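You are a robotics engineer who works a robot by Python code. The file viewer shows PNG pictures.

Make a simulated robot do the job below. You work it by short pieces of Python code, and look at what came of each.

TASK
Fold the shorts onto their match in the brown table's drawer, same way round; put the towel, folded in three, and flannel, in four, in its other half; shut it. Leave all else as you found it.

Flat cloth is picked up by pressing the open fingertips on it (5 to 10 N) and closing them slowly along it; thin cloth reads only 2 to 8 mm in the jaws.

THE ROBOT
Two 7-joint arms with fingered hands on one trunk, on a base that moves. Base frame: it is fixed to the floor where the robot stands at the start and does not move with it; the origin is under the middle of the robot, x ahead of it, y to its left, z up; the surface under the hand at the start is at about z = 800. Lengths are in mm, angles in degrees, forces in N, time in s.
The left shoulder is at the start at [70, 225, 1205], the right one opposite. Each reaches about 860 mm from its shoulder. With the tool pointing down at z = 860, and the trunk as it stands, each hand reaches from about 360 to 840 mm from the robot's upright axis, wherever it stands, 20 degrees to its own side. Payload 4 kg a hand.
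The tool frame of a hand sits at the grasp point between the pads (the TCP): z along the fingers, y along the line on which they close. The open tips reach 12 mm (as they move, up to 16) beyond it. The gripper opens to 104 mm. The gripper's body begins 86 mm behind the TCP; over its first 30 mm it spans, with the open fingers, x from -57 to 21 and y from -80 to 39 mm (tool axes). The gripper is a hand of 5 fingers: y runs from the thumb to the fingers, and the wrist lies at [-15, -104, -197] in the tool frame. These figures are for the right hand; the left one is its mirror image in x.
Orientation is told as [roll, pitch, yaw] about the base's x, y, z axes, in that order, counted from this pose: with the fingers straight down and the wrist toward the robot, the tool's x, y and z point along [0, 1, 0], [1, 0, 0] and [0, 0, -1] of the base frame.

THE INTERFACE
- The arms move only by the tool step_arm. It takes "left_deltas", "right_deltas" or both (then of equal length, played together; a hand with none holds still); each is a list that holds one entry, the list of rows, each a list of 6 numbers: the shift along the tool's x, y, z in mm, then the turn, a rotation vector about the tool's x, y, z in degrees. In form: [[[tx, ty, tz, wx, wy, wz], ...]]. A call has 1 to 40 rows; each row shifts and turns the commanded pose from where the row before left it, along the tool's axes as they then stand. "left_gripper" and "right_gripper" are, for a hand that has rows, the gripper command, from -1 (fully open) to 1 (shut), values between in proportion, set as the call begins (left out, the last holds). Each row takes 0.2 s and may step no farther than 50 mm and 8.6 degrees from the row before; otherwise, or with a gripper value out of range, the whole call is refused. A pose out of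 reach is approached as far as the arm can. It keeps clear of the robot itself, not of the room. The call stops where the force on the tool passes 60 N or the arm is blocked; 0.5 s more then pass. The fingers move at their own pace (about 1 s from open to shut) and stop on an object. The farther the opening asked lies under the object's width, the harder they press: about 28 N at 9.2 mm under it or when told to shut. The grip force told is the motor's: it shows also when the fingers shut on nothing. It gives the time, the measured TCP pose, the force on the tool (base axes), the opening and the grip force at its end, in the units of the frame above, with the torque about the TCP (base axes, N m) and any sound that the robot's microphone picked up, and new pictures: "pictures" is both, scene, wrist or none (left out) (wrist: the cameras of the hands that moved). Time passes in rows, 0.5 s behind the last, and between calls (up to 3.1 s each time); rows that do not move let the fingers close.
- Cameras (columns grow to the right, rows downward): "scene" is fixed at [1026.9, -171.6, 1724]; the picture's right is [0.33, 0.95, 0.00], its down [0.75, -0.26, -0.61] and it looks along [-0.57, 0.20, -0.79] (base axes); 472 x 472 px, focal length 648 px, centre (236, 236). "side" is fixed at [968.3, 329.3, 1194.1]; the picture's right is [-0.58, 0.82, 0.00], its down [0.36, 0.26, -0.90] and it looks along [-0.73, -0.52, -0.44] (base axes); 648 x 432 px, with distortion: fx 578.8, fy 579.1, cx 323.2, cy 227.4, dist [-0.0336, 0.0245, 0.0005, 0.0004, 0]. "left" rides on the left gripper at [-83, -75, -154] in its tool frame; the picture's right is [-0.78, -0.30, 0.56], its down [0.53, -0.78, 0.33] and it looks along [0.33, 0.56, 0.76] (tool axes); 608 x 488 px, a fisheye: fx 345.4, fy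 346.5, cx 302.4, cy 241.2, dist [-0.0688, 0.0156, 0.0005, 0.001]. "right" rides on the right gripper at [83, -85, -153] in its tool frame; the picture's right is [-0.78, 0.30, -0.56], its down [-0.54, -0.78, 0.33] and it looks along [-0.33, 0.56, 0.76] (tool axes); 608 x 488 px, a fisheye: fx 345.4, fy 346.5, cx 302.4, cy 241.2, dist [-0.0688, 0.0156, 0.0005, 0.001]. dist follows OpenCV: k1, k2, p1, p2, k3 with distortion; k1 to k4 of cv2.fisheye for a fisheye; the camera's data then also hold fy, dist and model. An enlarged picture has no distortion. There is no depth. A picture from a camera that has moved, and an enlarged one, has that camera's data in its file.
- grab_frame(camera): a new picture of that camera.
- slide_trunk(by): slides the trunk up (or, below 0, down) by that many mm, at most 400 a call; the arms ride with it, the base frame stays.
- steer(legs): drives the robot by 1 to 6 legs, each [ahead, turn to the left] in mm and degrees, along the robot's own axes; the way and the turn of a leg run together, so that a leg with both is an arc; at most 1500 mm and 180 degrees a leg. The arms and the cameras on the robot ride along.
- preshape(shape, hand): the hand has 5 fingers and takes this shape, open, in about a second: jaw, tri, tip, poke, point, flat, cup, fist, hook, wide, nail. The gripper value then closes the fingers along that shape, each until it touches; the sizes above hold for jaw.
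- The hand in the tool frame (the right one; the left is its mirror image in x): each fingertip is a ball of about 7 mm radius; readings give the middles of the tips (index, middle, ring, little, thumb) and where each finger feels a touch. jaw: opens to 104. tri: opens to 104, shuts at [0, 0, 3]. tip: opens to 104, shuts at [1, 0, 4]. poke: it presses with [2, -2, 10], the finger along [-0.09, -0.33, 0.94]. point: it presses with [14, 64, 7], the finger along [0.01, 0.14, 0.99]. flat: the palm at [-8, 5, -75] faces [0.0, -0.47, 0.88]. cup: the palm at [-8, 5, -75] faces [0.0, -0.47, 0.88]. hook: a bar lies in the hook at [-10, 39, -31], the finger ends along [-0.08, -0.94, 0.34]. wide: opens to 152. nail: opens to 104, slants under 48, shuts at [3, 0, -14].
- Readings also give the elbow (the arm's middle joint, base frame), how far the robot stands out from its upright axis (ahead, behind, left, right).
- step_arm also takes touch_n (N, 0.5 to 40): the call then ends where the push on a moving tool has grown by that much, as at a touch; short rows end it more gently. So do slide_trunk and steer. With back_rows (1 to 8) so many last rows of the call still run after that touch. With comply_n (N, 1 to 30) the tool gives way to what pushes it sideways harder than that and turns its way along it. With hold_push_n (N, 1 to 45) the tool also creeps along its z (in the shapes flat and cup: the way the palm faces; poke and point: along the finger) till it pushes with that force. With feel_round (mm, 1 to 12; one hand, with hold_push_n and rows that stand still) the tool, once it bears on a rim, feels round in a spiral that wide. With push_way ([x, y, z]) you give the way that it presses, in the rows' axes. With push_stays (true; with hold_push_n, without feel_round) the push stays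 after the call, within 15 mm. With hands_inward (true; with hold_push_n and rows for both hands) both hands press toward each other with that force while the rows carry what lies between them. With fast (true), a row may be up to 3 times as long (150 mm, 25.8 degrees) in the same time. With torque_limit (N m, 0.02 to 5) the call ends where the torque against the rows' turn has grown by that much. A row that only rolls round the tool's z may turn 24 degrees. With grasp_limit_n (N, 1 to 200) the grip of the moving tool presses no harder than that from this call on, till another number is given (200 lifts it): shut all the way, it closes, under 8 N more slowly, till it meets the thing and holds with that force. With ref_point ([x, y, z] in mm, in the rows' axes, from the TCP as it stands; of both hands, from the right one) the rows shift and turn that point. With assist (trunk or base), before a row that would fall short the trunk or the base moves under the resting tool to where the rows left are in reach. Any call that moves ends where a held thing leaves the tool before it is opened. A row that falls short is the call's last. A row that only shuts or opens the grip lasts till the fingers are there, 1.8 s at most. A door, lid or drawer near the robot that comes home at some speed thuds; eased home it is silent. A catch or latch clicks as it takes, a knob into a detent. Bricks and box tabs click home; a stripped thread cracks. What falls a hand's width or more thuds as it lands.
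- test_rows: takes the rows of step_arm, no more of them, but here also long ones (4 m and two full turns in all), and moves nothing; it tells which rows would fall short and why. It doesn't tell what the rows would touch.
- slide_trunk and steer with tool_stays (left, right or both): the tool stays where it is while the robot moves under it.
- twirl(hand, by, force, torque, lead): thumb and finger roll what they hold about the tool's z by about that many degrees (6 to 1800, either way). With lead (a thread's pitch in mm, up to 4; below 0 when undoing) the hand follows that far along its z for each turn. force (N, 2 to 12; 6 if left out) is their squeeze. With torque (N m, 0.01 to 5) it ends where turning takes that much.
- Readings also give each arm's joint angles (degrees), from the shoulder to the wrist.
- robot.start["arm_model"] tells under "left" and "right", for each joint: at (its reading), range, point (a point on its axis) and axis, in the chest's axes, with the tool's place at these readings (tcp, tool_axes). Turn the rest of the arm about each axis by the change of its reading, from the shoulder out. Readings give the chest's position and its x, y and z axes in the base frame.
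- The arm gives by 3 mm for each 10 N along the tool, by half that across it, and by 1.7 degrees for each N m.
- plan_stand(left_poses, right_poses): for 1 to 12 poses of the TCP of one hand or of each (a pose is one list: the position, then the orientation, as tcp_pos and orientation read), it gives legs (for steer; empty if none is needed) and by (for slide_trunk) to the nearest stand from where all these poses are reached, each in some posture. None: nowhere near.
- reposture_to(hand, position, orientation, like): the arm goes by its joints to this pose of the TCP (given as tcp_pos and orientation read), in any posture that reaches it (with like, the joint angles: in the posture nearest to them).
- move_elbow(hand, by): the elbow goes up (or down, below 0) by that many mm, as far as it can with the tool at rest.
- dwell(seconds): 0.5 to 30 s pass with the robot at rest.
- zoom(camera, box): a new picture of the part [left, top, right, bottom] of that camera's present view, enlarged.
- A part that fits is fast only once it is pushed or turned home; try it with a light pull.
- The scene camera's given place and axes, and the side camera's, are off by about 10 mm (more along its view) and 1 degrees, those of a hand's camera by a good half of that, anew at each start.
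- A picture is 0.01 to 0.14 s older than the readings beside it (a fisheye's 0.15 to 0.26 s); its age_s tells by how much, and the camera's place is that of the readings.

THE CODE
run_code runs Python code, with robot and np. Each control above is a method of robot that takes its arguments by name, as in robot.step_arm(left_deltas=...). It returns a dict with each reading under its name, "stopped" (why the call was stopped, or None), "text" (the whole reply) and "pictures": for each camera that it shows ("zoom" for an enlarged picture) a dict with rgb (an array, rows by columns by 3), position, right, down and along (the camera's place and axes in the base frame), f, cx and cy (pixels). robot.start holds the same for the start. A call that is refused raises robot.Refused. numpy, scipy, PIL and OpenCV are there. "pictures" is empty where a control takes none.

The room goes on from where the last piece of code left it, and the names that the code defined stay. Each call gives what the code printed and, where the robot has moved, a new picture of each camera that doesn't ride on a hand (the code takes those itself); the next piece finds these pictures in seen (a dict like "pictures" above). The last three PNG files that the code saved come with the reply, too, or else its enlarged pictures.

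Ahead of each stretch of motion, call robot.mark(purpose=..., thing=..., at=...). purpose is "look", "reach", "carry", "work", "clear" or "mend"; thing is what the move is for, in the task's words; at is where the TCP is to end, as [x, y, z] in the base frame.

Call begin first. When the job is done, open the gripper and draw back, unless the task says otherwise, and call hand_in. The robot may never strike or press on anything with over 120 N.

Request:
begin()

```text
The code runs in /workdir/runs/start0.
t: 0.0
left_tcp_pos: [410.6, 241.6, 1010.0]
left_orientation: [0.0, 0.0, 0.0]
left_wrist_force: [0.0, 0.0, 0.0]
left_ft_torque: [0.0, 0.0, 0.0]
left_width: 103.7
left_finger_force: 0.1
left_shape: jaw
left_fingertips: [[-6.7, 57.7, 3.0], [11.0, 58.9, 3.6], [28.0, 59.4, -0.7], [43.1, 56.7, -19.4], [-0.5, -58.9, 2.2]]
left_joint angles: [23.7, 38.9, -8.9, 143.7, 38.8, -114.9, 39.6]
left_elbow: [192.0, 430.0, 976.0]
right_tcp_pos: [480.7, -166.5, 974.4]
right_orientation: [0.1, 0.2, -0.1]
right_wrist_force: [0.0, 0.0, 0.0]
right_ft_torque: [0.0, 0.0, 0.0]
right_width: 103.7
right_finger_force: 0.2
right_shape: jaw
right_fingertips: [[5.6, 57.7, 2.9], [-11.2, 59.3, 4.4], [-27.7, 58.5, -0.4], [-43.1, 57.1, -18.2], [-0.5, -59.3, 2.3]]
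right_joint angles: [24.7, 8.4, -14.0, 129.1, 5.6, -115.1, 18.0]
right_elbow: [224.1, -269.0, 916.0]
trunk travel left (down, up): [-700.0, 240.0]
robot x, y, heading: [-4.2, -2.3, 0.1]
stands out: [560.0, 270.0, 510.0, 330.0]
chest position: [0.2, 0.1, 1204.9]
chest axes: [[1.0, 0.0, -0.0001], [0.0, 1.0, -0.0001], [0.0001, 0.0001, 1.0]]
at 0 s; pictures: scene, side
```

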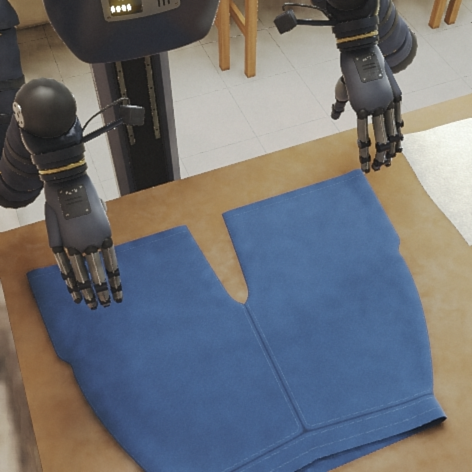

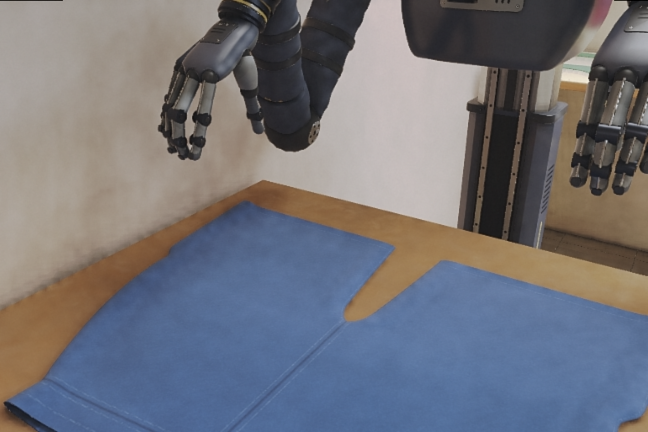

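```python
print(robot.start.keys())
print(robot.start['arm_model'])
from PIL import Image
import cv2
def sv(p,name,s=1):
    im=Image.fromarray(np.asarray(p['rgb']).astype(np.uint8))
    if s!=1: im=im.resize((int(im.width*s),int(im.height*s)),Image.LANCZOS)
    im.save(name)
L=robot.grab_frame(camera='left'); R=robot.grab_frame(camera='right')
print(L.keys()); print({k:v for k,v in L['pictures']['left'].items() if k!='rgb'})
sv(L['pictures']['left'],'l.png',1.5); sv(R['pictures']['right'],'r.png',1.5)
print(L['text'])
print({k:v for k,v in robot.start['pictures']['scene'].items() if k!='rgb'})
print({k:v for k,v in robot.start['pictures']['side'].items() if k!='rgb'})
```

```text
dict_keys(['stopped', 'text', 't', 'left_tcp_pos', 'left_orientation', 'left_wrist_force', 'left_ft_torque', 'left_width', 'left_finger_force', 'left_shape', 'left_fingertips', 'left_joint angles', 'left_elbow', 'right_tcp_pos', 'right_orientation', 'right_wrist_force', 'right_ft_torque', 'right_width', 'right_finger_force', 'right_shape', 'right_fingertips', 'right_joint angles', 'right_elbow', 'trunk travel left (down, up)', 'robot x, y, heading', 'stands out', 'chest position', 'chest axes', 'pictures', 'arm_model'])
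{'left': {'at': [23.73, 38.94, -8.87, 143.7, 38.82, -114.86, 39.56], 'range': [[-66.0, 170.0], [-23.0, 147.0], [-147.0, 147.0], [2.0, 144.0], [-164.0, 164.0], [-115.0, 115.0], [-172.0, 172.0]], 'point': [[69.8, 154.9, 0.1], [69.8, 224.9, 0.1], [100.8, 287.1, -70.4], [192.0, 429.9, -228.7], [241.3, 378.1, -157.0], [305.8, 256.4, 2.5], [338.9, 256.4, -41.4]], 'axis': [[0.0, -1.0, -0.0001], [0.9154, 0.0, 0.4026], [-0.3132, -0.6285, 0.712], [0.1089, -0.7685, -0.6305], [-0.3061, 0.5776, -0.7568], [-0.508, -0.7714, -0.3832], [-0.6018, -0.0004, 0.7986]], 'slides': [False, False, False, False, False, False, False], 'tcp': [410.3, 241.5, -194.8], 'tool_axes': [[-0.0007, 1.0, -0.0001], [1.0, 0.0007, 0.0], [0.0, -0.0001, -1.0]]}, 'right': {'at': [24.67, 8.44, -14.02, 129.13, 5.57, -115.15, 18.03], 'range': [[-66.0, 170.0], [-23.0, 147.0], [-147.0, 147.0], [2.0, 144.0], [-164.0, 164.0], [-115.0, 115.0], [-172.0, 172.0]], 'point': [[69.8, -155.1, 0.1], [69.8, -225.1, 0.1], [110.7, -239.6, -88.9], [224.0, -268.7, -289.1], [284.9, -240.3, -213.4], [376.5, -181.7, -32.9], [409.5, -181.7, -76.9]], 'axis': [[0.0, -1.0, -0.0001], [-0.9087, 0.0, -0.4175], [0.413, -0.1467, -0.8989], [0.1606, -0.9597, 0.2304], [0.4348, 0.2784, 0.8564], [0.2458, -0.9516, 0.1845], [0.5995, -0.0004, -0.8004]], 'slides': [False, False, False, False, False, False, False], 'tcp': [480.4, -166.7, -230.4], 'tool_axes': [[0.002, 1.0, 0.0011], [1.0, -0.002, -0.0029], [-0.0029, 0.0011, -1.0]]}}
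dict_keys(['stopped', 'text', 'taken', 'pictures'])
{'position': array([ 336. ,  158.9, 1163.2]), 'right': array([-0.2949, -0.7764, -0.5571]), 'down': array([-0.7777,  0.5336, -0.332 ]), 'along': array([ 0.5551,  0.3354, -0.7612]), 'f': 345.4, 'cx': 302.4, 'cy': 241.2, 'fy': 346.5, 'dist': array([-0.0688,  0.0156,  0.0005,  0.001 ]), 'model': 'fisheye', 'age_s': 0.237}
taken
{'position': array([1026.9, -171.6, 1724. ]), 'right': array([0.3252, 0.9456, 0.    ]), 'down': array([ 0.7513, -0.2584, -0.6073]), 'along': array([-0.5743,  0.1975, -0.7945]), 'f': 648.4, 'cx': 236.0, 'cy': 236.0, 'age_s': 0.095}
{'position': array([ 968.3,  329.3, 1194.1]), 'right': array([-0.5785,  0.8157,  0.    ]), 'down': array([ 0.362 ,  0.2567, -0.8961]), 'along': array([-0.731 , -0.5184, -0.4438]), 'f': 578.8, 'cx': 323.2, 'cy': 227.4, 'fy': 579.1, 'dist': array([-0.0336,  0.0245,  0.0005,  0.0004,  0.    ]), 'model': 'radial', 'age_s': 0.105}
at 0 s; pictures: l.png, r.png
```

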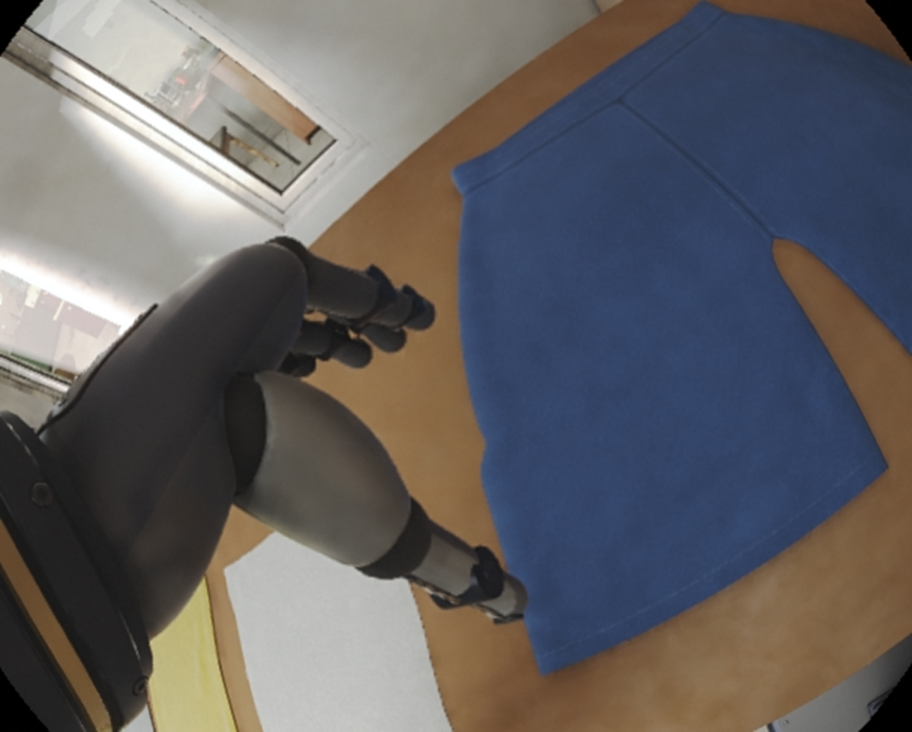

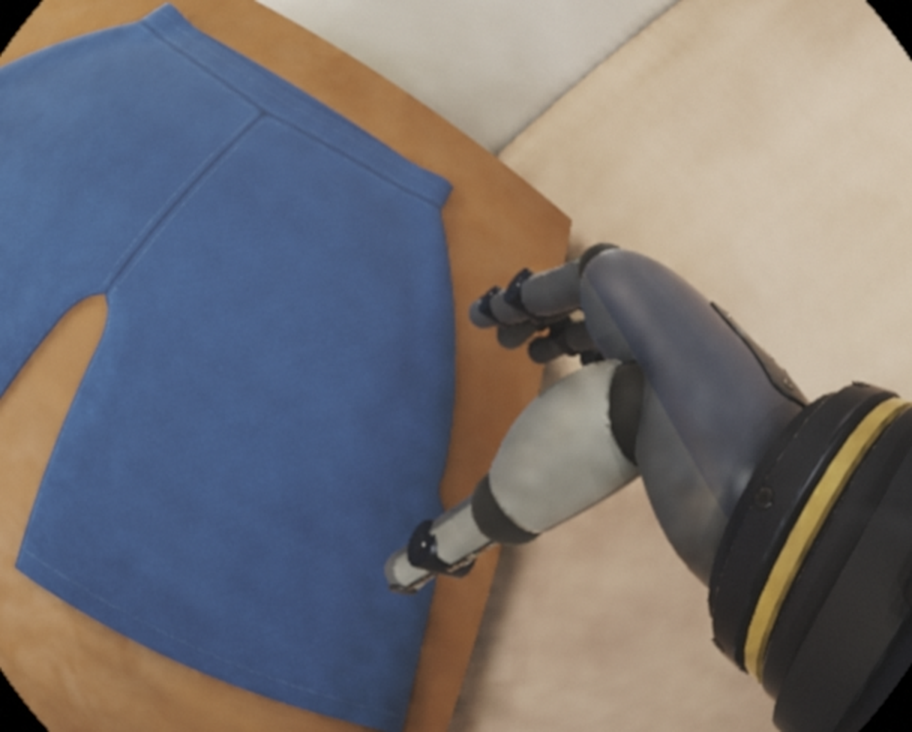

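```python
from scipy.spatial.transform import Rotation as Rot
from PIL import ImageDraw
def proj(p,P):
    P=np.asarray(P,float); sh=P.shape[:-1]
    d=P.reshape(-1,3)-np.asarray(p['position'])
    X=d@np.asarray(p['right']);Y=d@np.asarray(p['down']);Z=d@np.asarray(p['along'])
    f=p['f'];fy=p.get('fy',f);m=p.get('model')
    if m=='fisheye':
        r=np.hypot(X,Y)+1e-9; th=np.arctan2(r,Z);k=p['dist']
        td=th*(1+k[0]*th**2+k[1]*th**4+k[2]*th**6+k[3]*th**8)
        u=f*td*X/r+p['cx'];v=fy*td*Y/r+p['cy']
        bad=th>1.5
    else:
        Zs=np.where(Z>1e-6,Z,1e-6);x=X/Zs;y=Y/Zs;bad=Z<=1
        if m=='radial':
            k=p['dist'];r2=x*x+y*y;c=1+k[0]*r2+k[1]*r2**2+k[4]*r2**3
            bad=bad|(r2>1.5)
            x,y=x*c+2*k[2]*x*y+k[3]*(r2+2*x*x),y*c+k[2]*(r2+2*y*y)+2*k[3]*x*y
        u=f*x+p['cx'];v=fy*y+p['cy']
    u=np.where(bad,-1e4,u);v=np.where(bad,-1e4,v)
    return np.stack([u,v],-1).reshape(sh+(2,))
def ray(p,uv):
    f=p['f'];fy=p.get('fy',f);m=p.get('model')
    x=(uv[0]-p['cx'])/f;y=(uv[1]-p['cy'])/fy
    if m=='fisheye':
        td=np.hypot(x,y)+1e-12;th=td;k=p['dist']
        for i in range(30): th=td/(1+k[0]*th**2+k[1]*th**4+k[2]*th**6+k[3]*th**8)
        d=np.array([np.sin(th)*x/td,np.sin(th)*y/td,np.cos(th)])
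    else:
        if m=='radial':
            K=np.array([[f,0,p['cx']],[0,fy,p['cy']],[0,0,1.]])
            x,y=cv2.undistortPoints(np.array([[uv]],float),K,np.asarray(p['dist'],float))[0,0]
        d=np.array([x,y,1.]);d/=np.linalg.norm(d)
    return d[0]*np.asarray(p['right'])+d[1]*np.asarray(p['down'])+d[2]*np.asarray(p['along'])
def hit(p,uv,z=800):
    d=ray(p,uv);o=np.asarray(p['position']);return o+d*(z-o[2])/d[2]
def tri(obs):
    A=np.zeros((3,3));b=np.zeros(3)
    for p,uv in obs:
        d=ray(p,uv);M=np.eye(3)-np.outer(d,d);A+=M;b+=M@np.asarray(p['position'])
    X=np.linalg.solve(A,b)
    return X,[float(np.linalg.norm(np.cross(ray(p,uv),X-np.asarray(p['position'])))) for p,uv in obs]
def ortho(p,xr,yr,z=800,s=1.0,grid=100,name=None):
    # up = +x, left = +y
    xs=np.arange(xr[1],xr[0],-1/s);ys=np.arange(yr[1],yr[0],-1/s)
    Y,X=np.meshgrid(ys,xs)
    uv=proj(p,np.stack([X,Y,np.full_like(X,z)],-1)).astype(np.float32)
    im=cv2.remap(np.asarray(p['rgb']).astype(np.uint8),uv[...,0],uv[...,1],cv2.INTER_CUBIC)
    I=Image.fromarray(im)
    if grid:
        D=ImageDraw.Draw(I,'RGBA')
        for x in range(int(np.ceil(xr[0]/grid))*grid,int(xr[1])+1,grid):
            D.line([(0,(xr[1]-x)*s),(I.width,(xr[1]-x)*s)],fill=(255,255,255,70));D.text((2,(xr[1]-x)*s),str(x),fill=(255,0,0,255))
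        for y in range(int(np.ceil(yr[0]/grid))*grid,int(yr[1])+1,grid):
            D.line([((yr[1]-y)*s,0),((yr[1]-y)*s,I.height)],fill=(255,255,255,70));D.text(((yr[1]-y)*s+2,2),str(y),fill=(255,0,0,255))
    if name: I.save(name)
    return I
def persp(p,fwd,up=(0,0,1),fov=90,size=(900,700),name=None):
    fwd=np.array(fwd,float);fwd/=np.linalg.norm(fwd);r=np.cross(fwd,up);r/=np.linalg.norm(r);dn=np.cross(fwd,r)
    f=size[0]/2/np.tan(np.radians(fov/2))
    U,V=np.meshgrid(np.arange(size[0])-size[0]/2,np.arange(size[1])-size[1]/2)
    P=np.asarray(p['position'])+1000*(fwd+U[...,None]/f*r+V[...,None]/f*dn)
    uv=proj(p,P).astype(np.float32)
    im=cv2.remap(np.asarray(p['rgb']).astype(np.uint8),uv[...,0],uv[...,1],cv2.INTER_CUBIC)
    if name: Image.fromarray(im).save(name)
    return dict(rgb=im,position=np.asarray(p['position']),right=r,down=dn,along=fwd,f=f,cx=size[0]/2,cy=size[1]/2)
L0=L['pictures']['left'];R0=R['pictures']['right'];S0=robot.start['pictures']['scene'];D0=robot.start['pictures']['side']
ortho(L0,(100,1100),(-500,1100),s=0.75,name='a.png')
ortho(R0,(100,1100),(-500,1100),s=0.75,name='b.png')
ortho(S0,(100,1100),(-500,1100),s=0.75,name='c.png')
```

```text
at 0 s; pictures: a.png, b.png, c.png
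```

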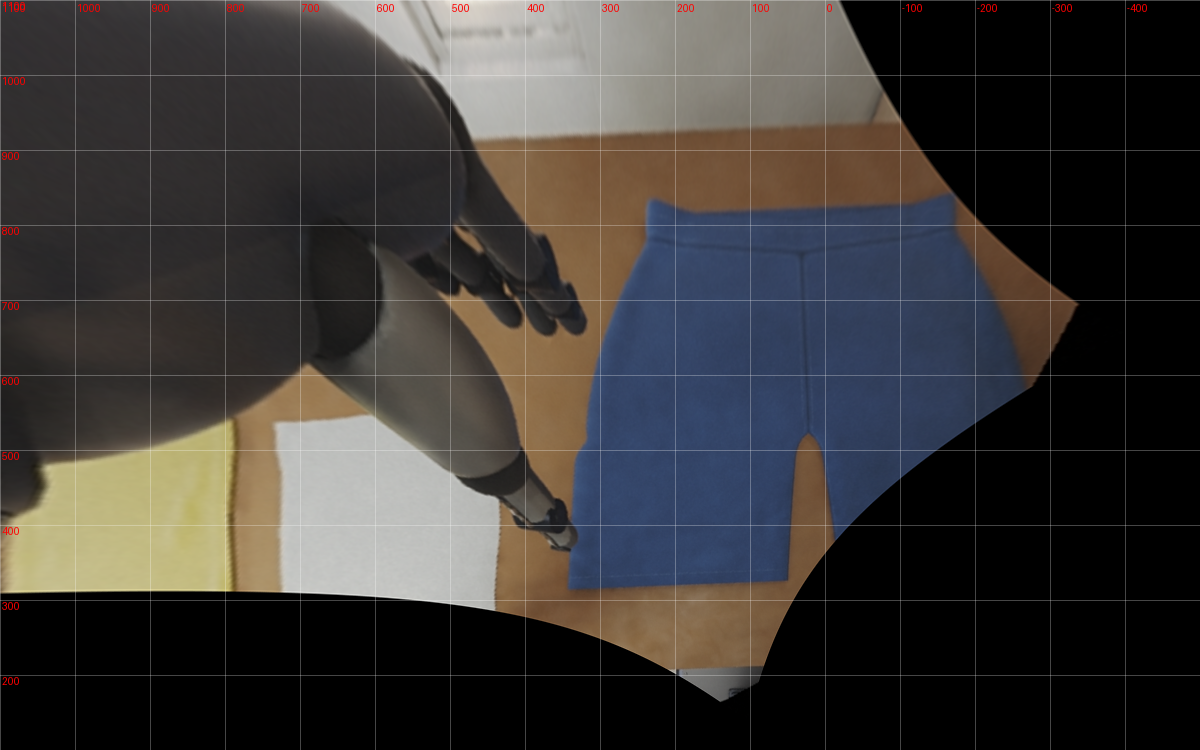

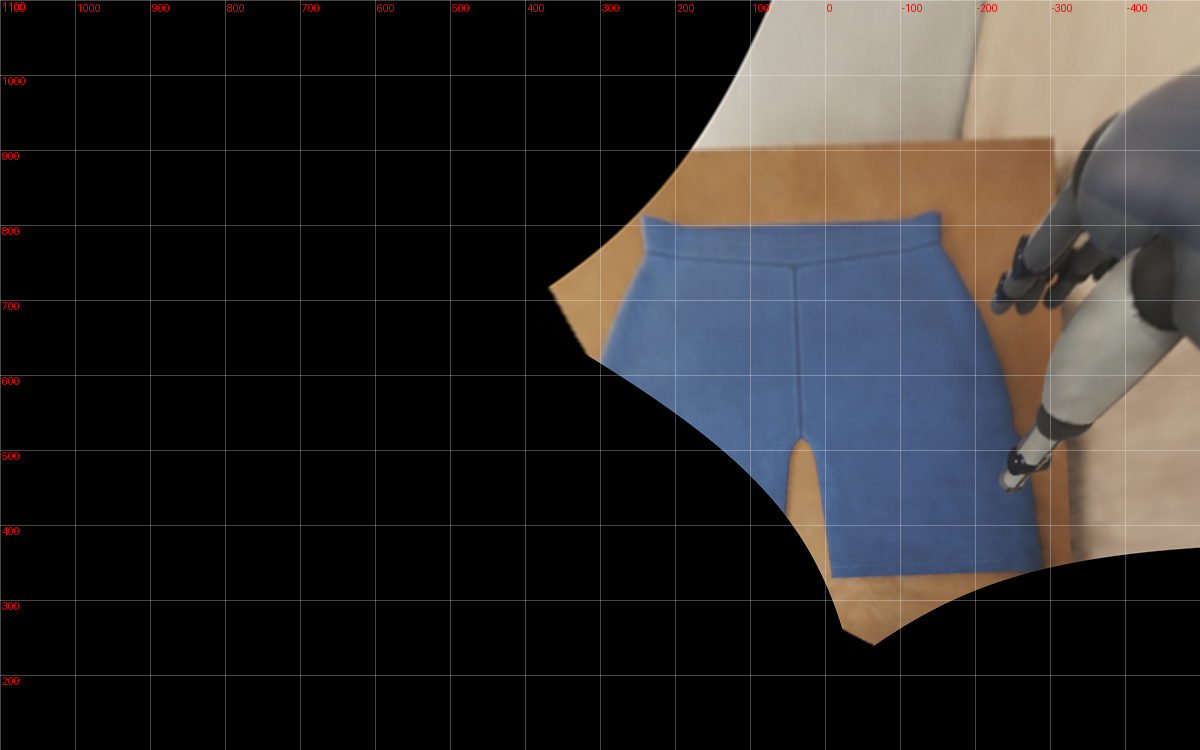

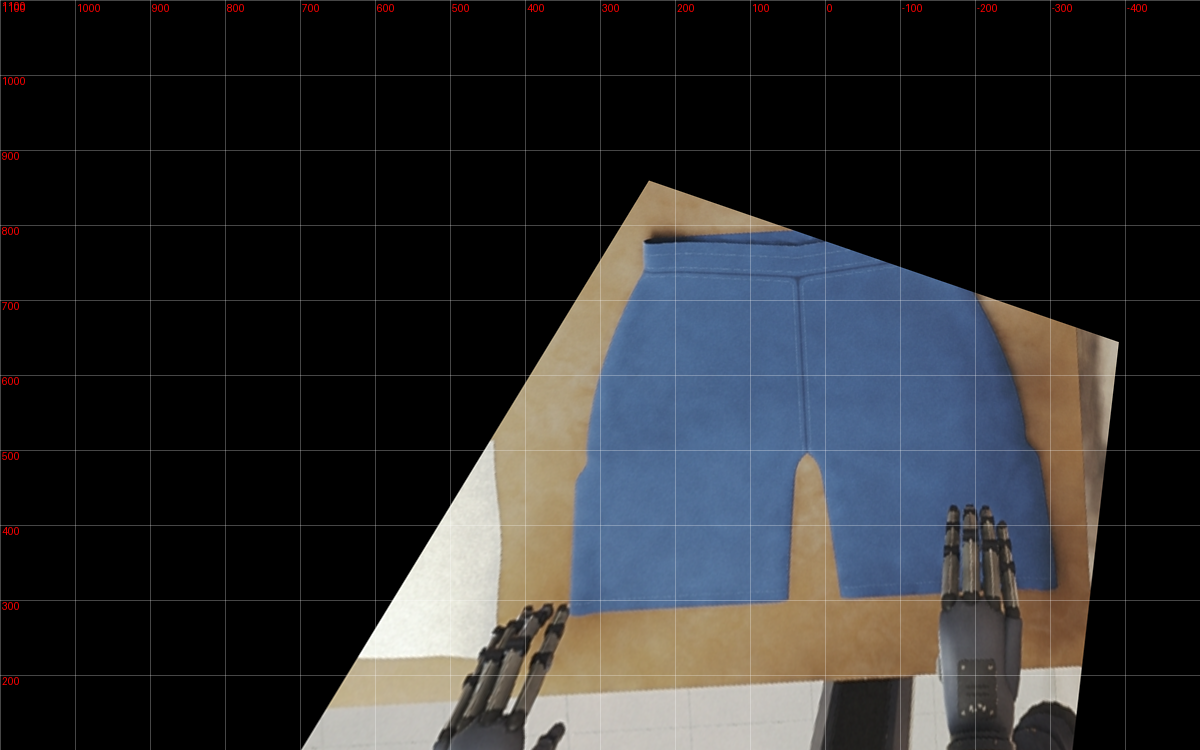

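```python
z=robot.zoom(camera='side',box=[500,0,648,280]); sv(z['pictures']['zoom'],'a.png')
z=robot.zoom(camera='scene',box=[150,0,472,200]); sv(z['pictures']['zoom'],'b.png')
z=robot.zoom(camera='left',box=[0,300,250,488]); sv(z['pictures']['zoom'],'c.png')
print(z['pictures']['zoom']['rgb'].shape, {k:v for k,v in z['pictures']['zoom'].items() if k!='rgb'})
```

```text
(608, 608, 3) {'position': array([ 336. ,  158.9, 1163.2]), 'right': array([-0.2949, -0.7764, -0.5571]), 'down': array([-0.7777,  0.5336, -0.332 ]), 'along': array([ 0.5551,  0.3354, -0.7612]), 'f': 305.6, 'cx': 655.2, 'cy': -47.6, 'age_s': 0.237}
at 0 s; pictures: a.png, b.png, c.png
```

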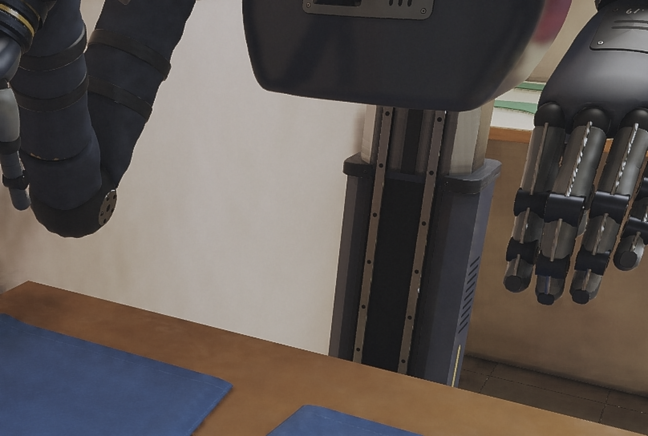

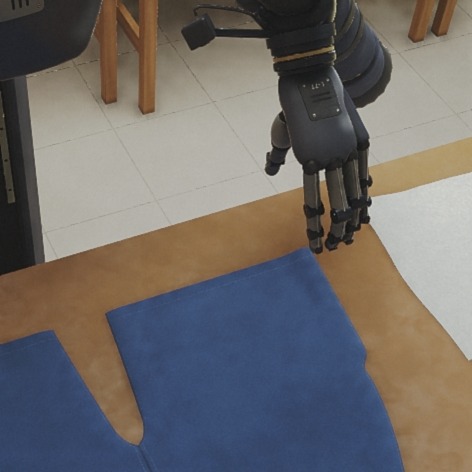

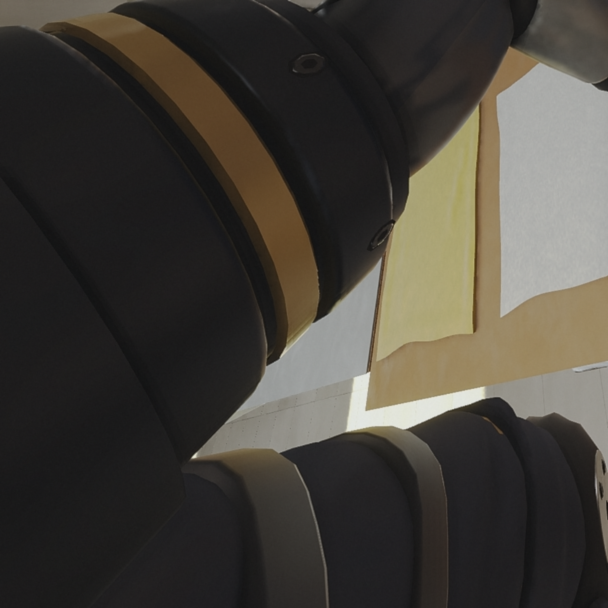

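```python
z=robot.zoom(camera='left',box=[488,368,608,488]); sv(z['pictures']['zoom'],'a.png')
z=robot.zoom(camera='left',box=[0,0,260,260]); sv(z['pictures']['zoom'],'b.png')
z=robot.zoom(camera='side',box=[528,20,648,100]); sv(z['pictures']['zoom'],'c.png')
for uv in [(223,68),(250,74),(434,26),(448,22)]: print(hit(S0,uv,0))
print(hit(D0,(560,232),0),hit(D0,(640,246),0))
```

```text
[-1.07140027e+03  4.92654750e+02 -2.27373675e-13]
[-998.08751852  586.04529027    0.        ]
[-1044.63334517  1472.03548912     0.        ]
[-1050.77082688  1546.2781448      0.        ]
[-1589.74996394  -150.46271047     0.        ] [-1654.78392702   176.71992364     0.        ]
at 0 s; pictures: a.png, b.png, c.png
```

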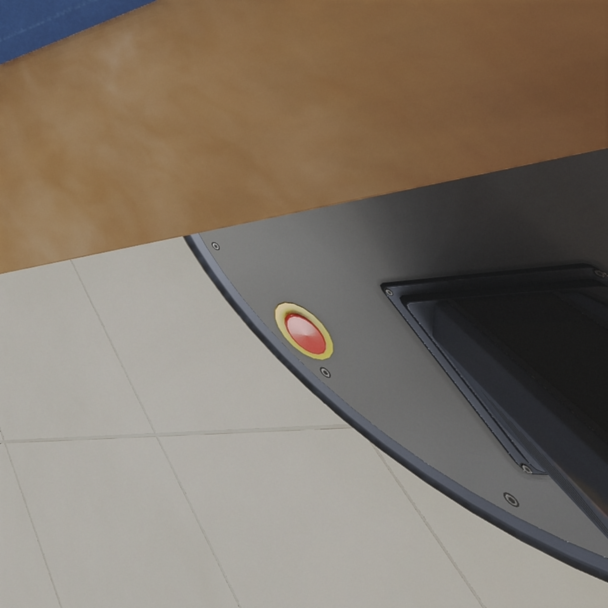

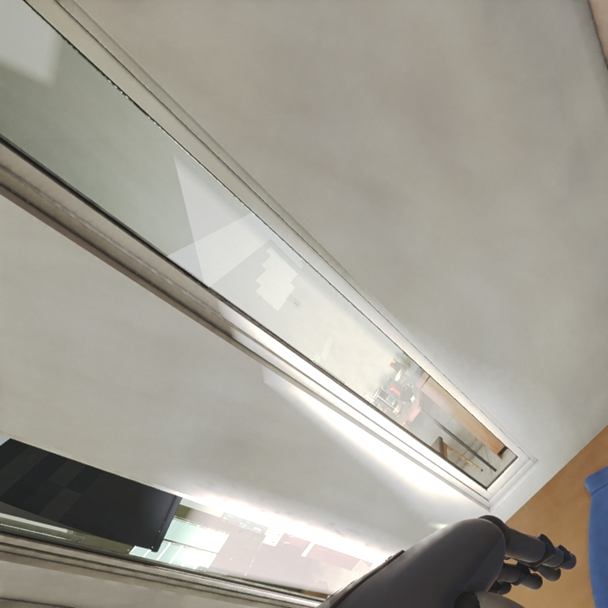

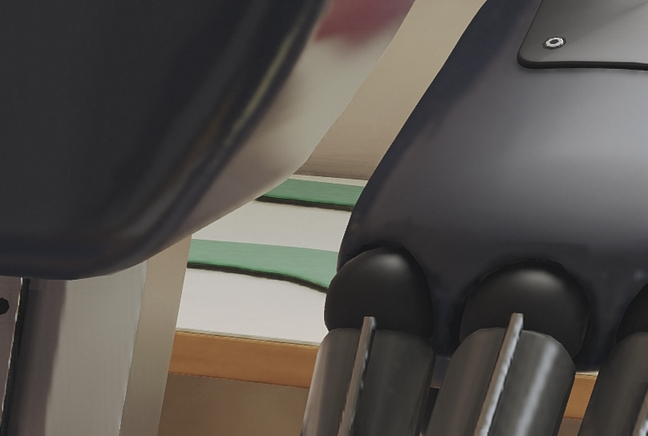

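```python
z=robot.zoom(camera='left',box=[0,300,250,488]);Z=z['pictures']['zoom']
for uv,h in [((590,368),700),((590,368),800),((367,409),800),((378,360),800),((474,333),800),((500,316),800),((497,95),800),((480,100),800)]: print(uv,hit(Z,uv,h).round())
z=robot.zoom(camera='left',box=[200,380,440,488]);Z2=z['pictures']['zoom'];sv(Z2,'a.png',1.5)
ortho(Z,(0,1000),(200,1400),s=0.9,name='b.png')
```

```text
(590, 368) [150. 678. 700.]
(590, 368) [190. 566. 800.]
(367, 409) [ 173. 1084.  800.]
(378, 360) [ 224. 1069.  800.]
(474, 333) [233. 787. 800.]
(500, 316) [244. 726. 800.]
(497, 95) [536. 730. 800.]
(480, 100) [546. 785. 800.]
at 0 s; pictures: a.png, b.png
```

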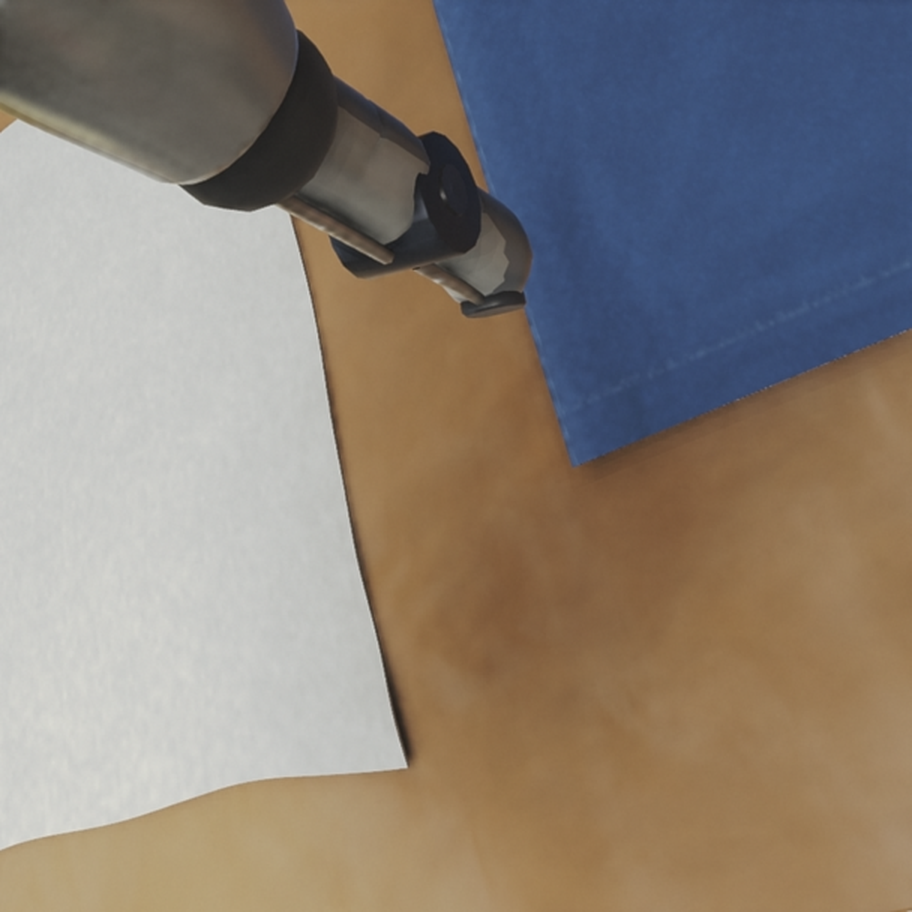

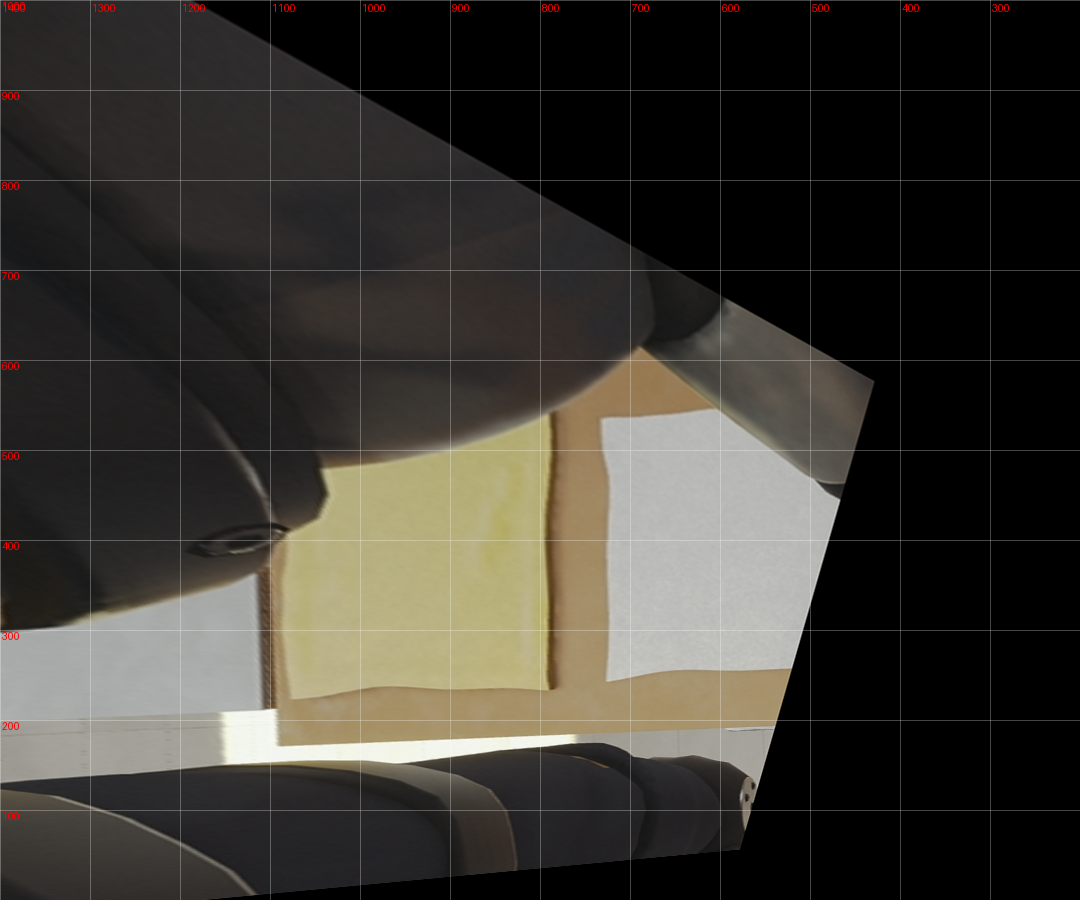

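```python
robot.mark(purpose='reach',thing="brown table's drawer",at=[30,242,1010])
r=robot.steer(legs=[[-380,0]])
print(r['text'])
L1=robot.grab_frame(camera='left')['pictures']['left'];R1=robot.grab_frame(camera='right')['pictures']['right']
sv(L1,'l.png',1.5);sv(R1,'r.png',1.5)
```

```text
t: 2.8
left_tcp_pos: [25.7, 241.4, 1010.3]
left_orientation: [0.0, 0.0, 0.0]
left_wrist_force: [-1.3, -0.3, -0.7]
left_ft_torque: [-0.03, -0.17, -0.04]
left_width: 103.7
left_finger_force: 0.0
left_shape: jaw
left_fingertips: [[-6.7, 57.7, 3.0], [11.0, 58.9, 3.6], [28.0, 59.4, -0.7], [43.1, 56.7, -19.4], [-0.5, -58.9, 2.2]]
left_joint angles: [23.7, 38.9, -8.9, 143.7, 38.8, -114.9, 39.6]
left_elbow: [-192.0, 430.0, 976.0]
right_tcp_pos: [95.3, -166.9, 974.7]
right_orientation: [0.0, 0.1, -0.2]
right_wrist_force: [2.9, 2.1, 0.7]
right_ft_torque: [-0.32, 0.47, -0.3]
right_width: 103.7
right_finger_force: 0.1
right_shape: jaw
right_fingertips: [[5.6, 57.7, 2.9], [-11.2, 59.3, 4.4], [-27.7, 58.5, -0.4], [-43.1, 57.1, -18.2], [-0.5, -59.3, 2.3]]
right_joint angles: [24.7, 8.5, -14.0, 129.1, 5.6, -115.2, 18.0]
right_elbow: [-161.0, -269.0, 916.0]
trunk travel left (down, up): [-700.0, 240.0]
robot x, y, heading: [-384.0, 1.7, -0.1]
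stands out: [560.0, 270.0, 510.0, 330.0]
chest position: [-385.2, 0.3, 1204.9]
chest axes: [[1.0, -0.0012, 0.0007], [0.0012, 1.0, -0.0001], [-0.0007, 0.0001, 1.0]]
at 3 s; pictures: scene, side, l.png, r.png
```

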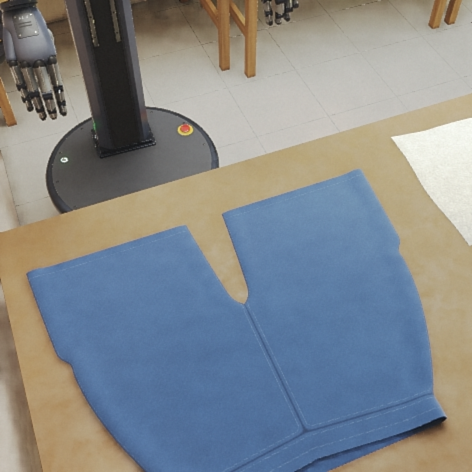

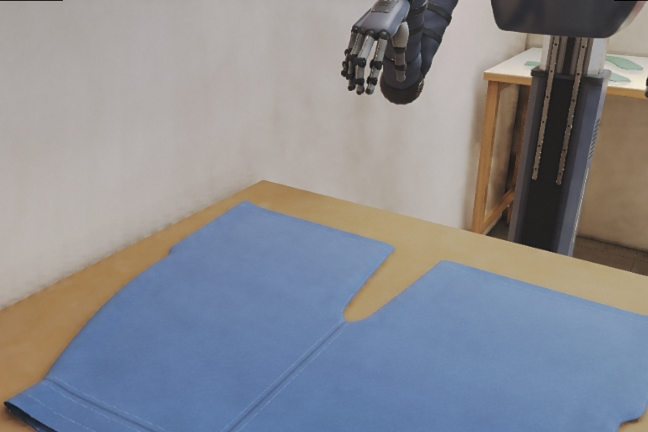

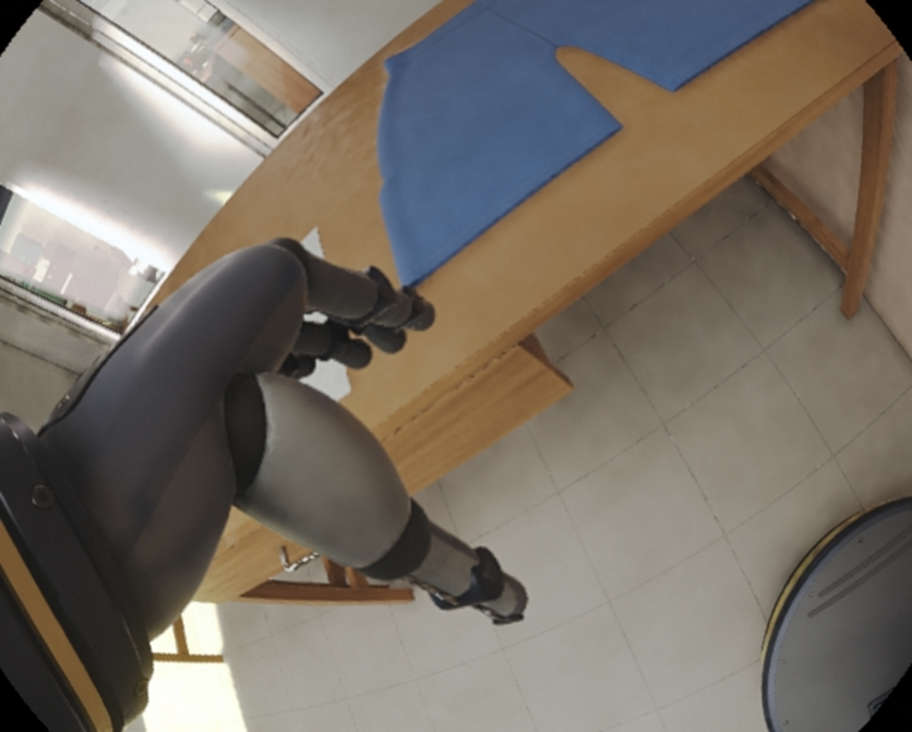

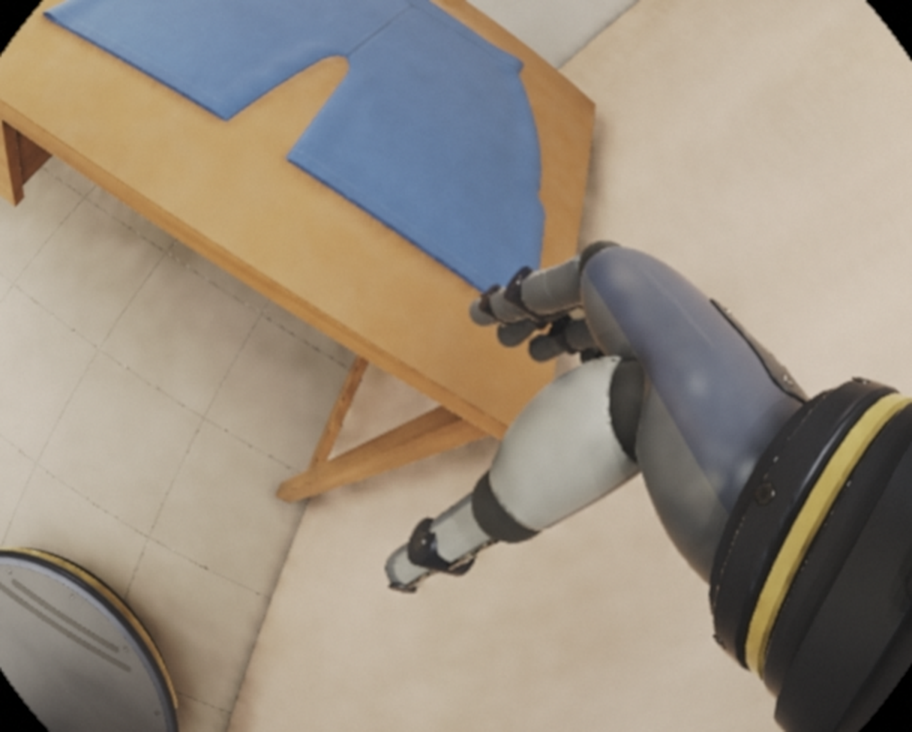

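```python
def plane(p,o,eu,ev,ur,vr,s=1.0,grid=100,name=None):
    # image right = eu, image up = ev
    us=np.arange(ur[0],ur[1],1/s);vs=np.arange(vr[1],vr[0],-1/s)
    U,V=np.meshgrid(us,vs)
    P=np.asarray(o,float)+U[...,None]*np.asarray(eu,float)+V[...,None]*np.asarray(ev,float)
    uv=proj(p,P).astype(np.float32)
    I=Image.fromarray(cv2.remap(np.asarray(p['rgb']).astype(np.uint8),uv[...,0],uv[...,1],cv2.INTER_CUBIC))
    if grid:
        D=ImageDraw.Draw(I,'RGBA')
        for v in range(int(np.ceil(vr[0]/grid))*grid,int(vr[1])+1,grid):
            D.line([(0,(vr[1]-v)*s),(I.width,(vr[1]-v)*s)],fill=(255,255,255,70));D.text((2,(vr[1]-v)*s),str(v),fill=(255,0,0,255))
        for u in range(int(np.ceil(ur[0]/grid))*grid,int(ur[1])+1,grid):
            D.line([((u-ur[0])*s,0),((u-ur[0])*s,I.height)],fill=(255,255,255,70));D.text(((u-ur[0])*s+2,2),str(u),fill=(255,0,0,255))
    if name:I.save(name)
    return I
plane(L1,[215,0,0],[0.04,-1,0],[0,0,1],(-1200,450),(400,900),s=0.8,name='a.png')
z=robot.zoom(camera='left',box=[130,320,280,470]);Zh=z['pictures']['zoom'];sv(Zh,'b.png',1.5)
ortho(L1,(0,1000),(-500,1100),s=0.75,name='c.png')
print(tri([(L1,(570/1.5,390/1.5)),(R1,(16/1.5,205/1.5))]))
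print(tri([(L1,(621/1.5,127/1.5)),(R1,(227/1.5,120/1.5)),(L0,(887/1.5,467/1.5))]))
print(tri([(L1,(675/1.5,91/1.5)),(R1,(288/1.5,158/1.5)),(R0,(17/1.5,566/1.5))]))
print(tri([(L1,(851/1.5,318/1.5)),(R1,(279/1.5,495/1.5))]))
```

```text
(array([213.89698937, 269.00106411, 622.54002724]), [2.5565373112797403, 2.5555987491636043])
(array([325.67200934,  55.80283135, 807.3952404 ]), [4.132404724725232, 5.950296096071313, 3.0817389156907327])
(array([330.0307031 , -13.67314732, 805.12813322]), [5.794644499293084, 5.798244450607767, 3.6353793755823007])
(array([ 239.24162331, -280.73999864,   72.3970077 ]), [1.4590617910978625, 1.4581441224870793])
at 3 s; pictures: a.png, b.png, c.png
```

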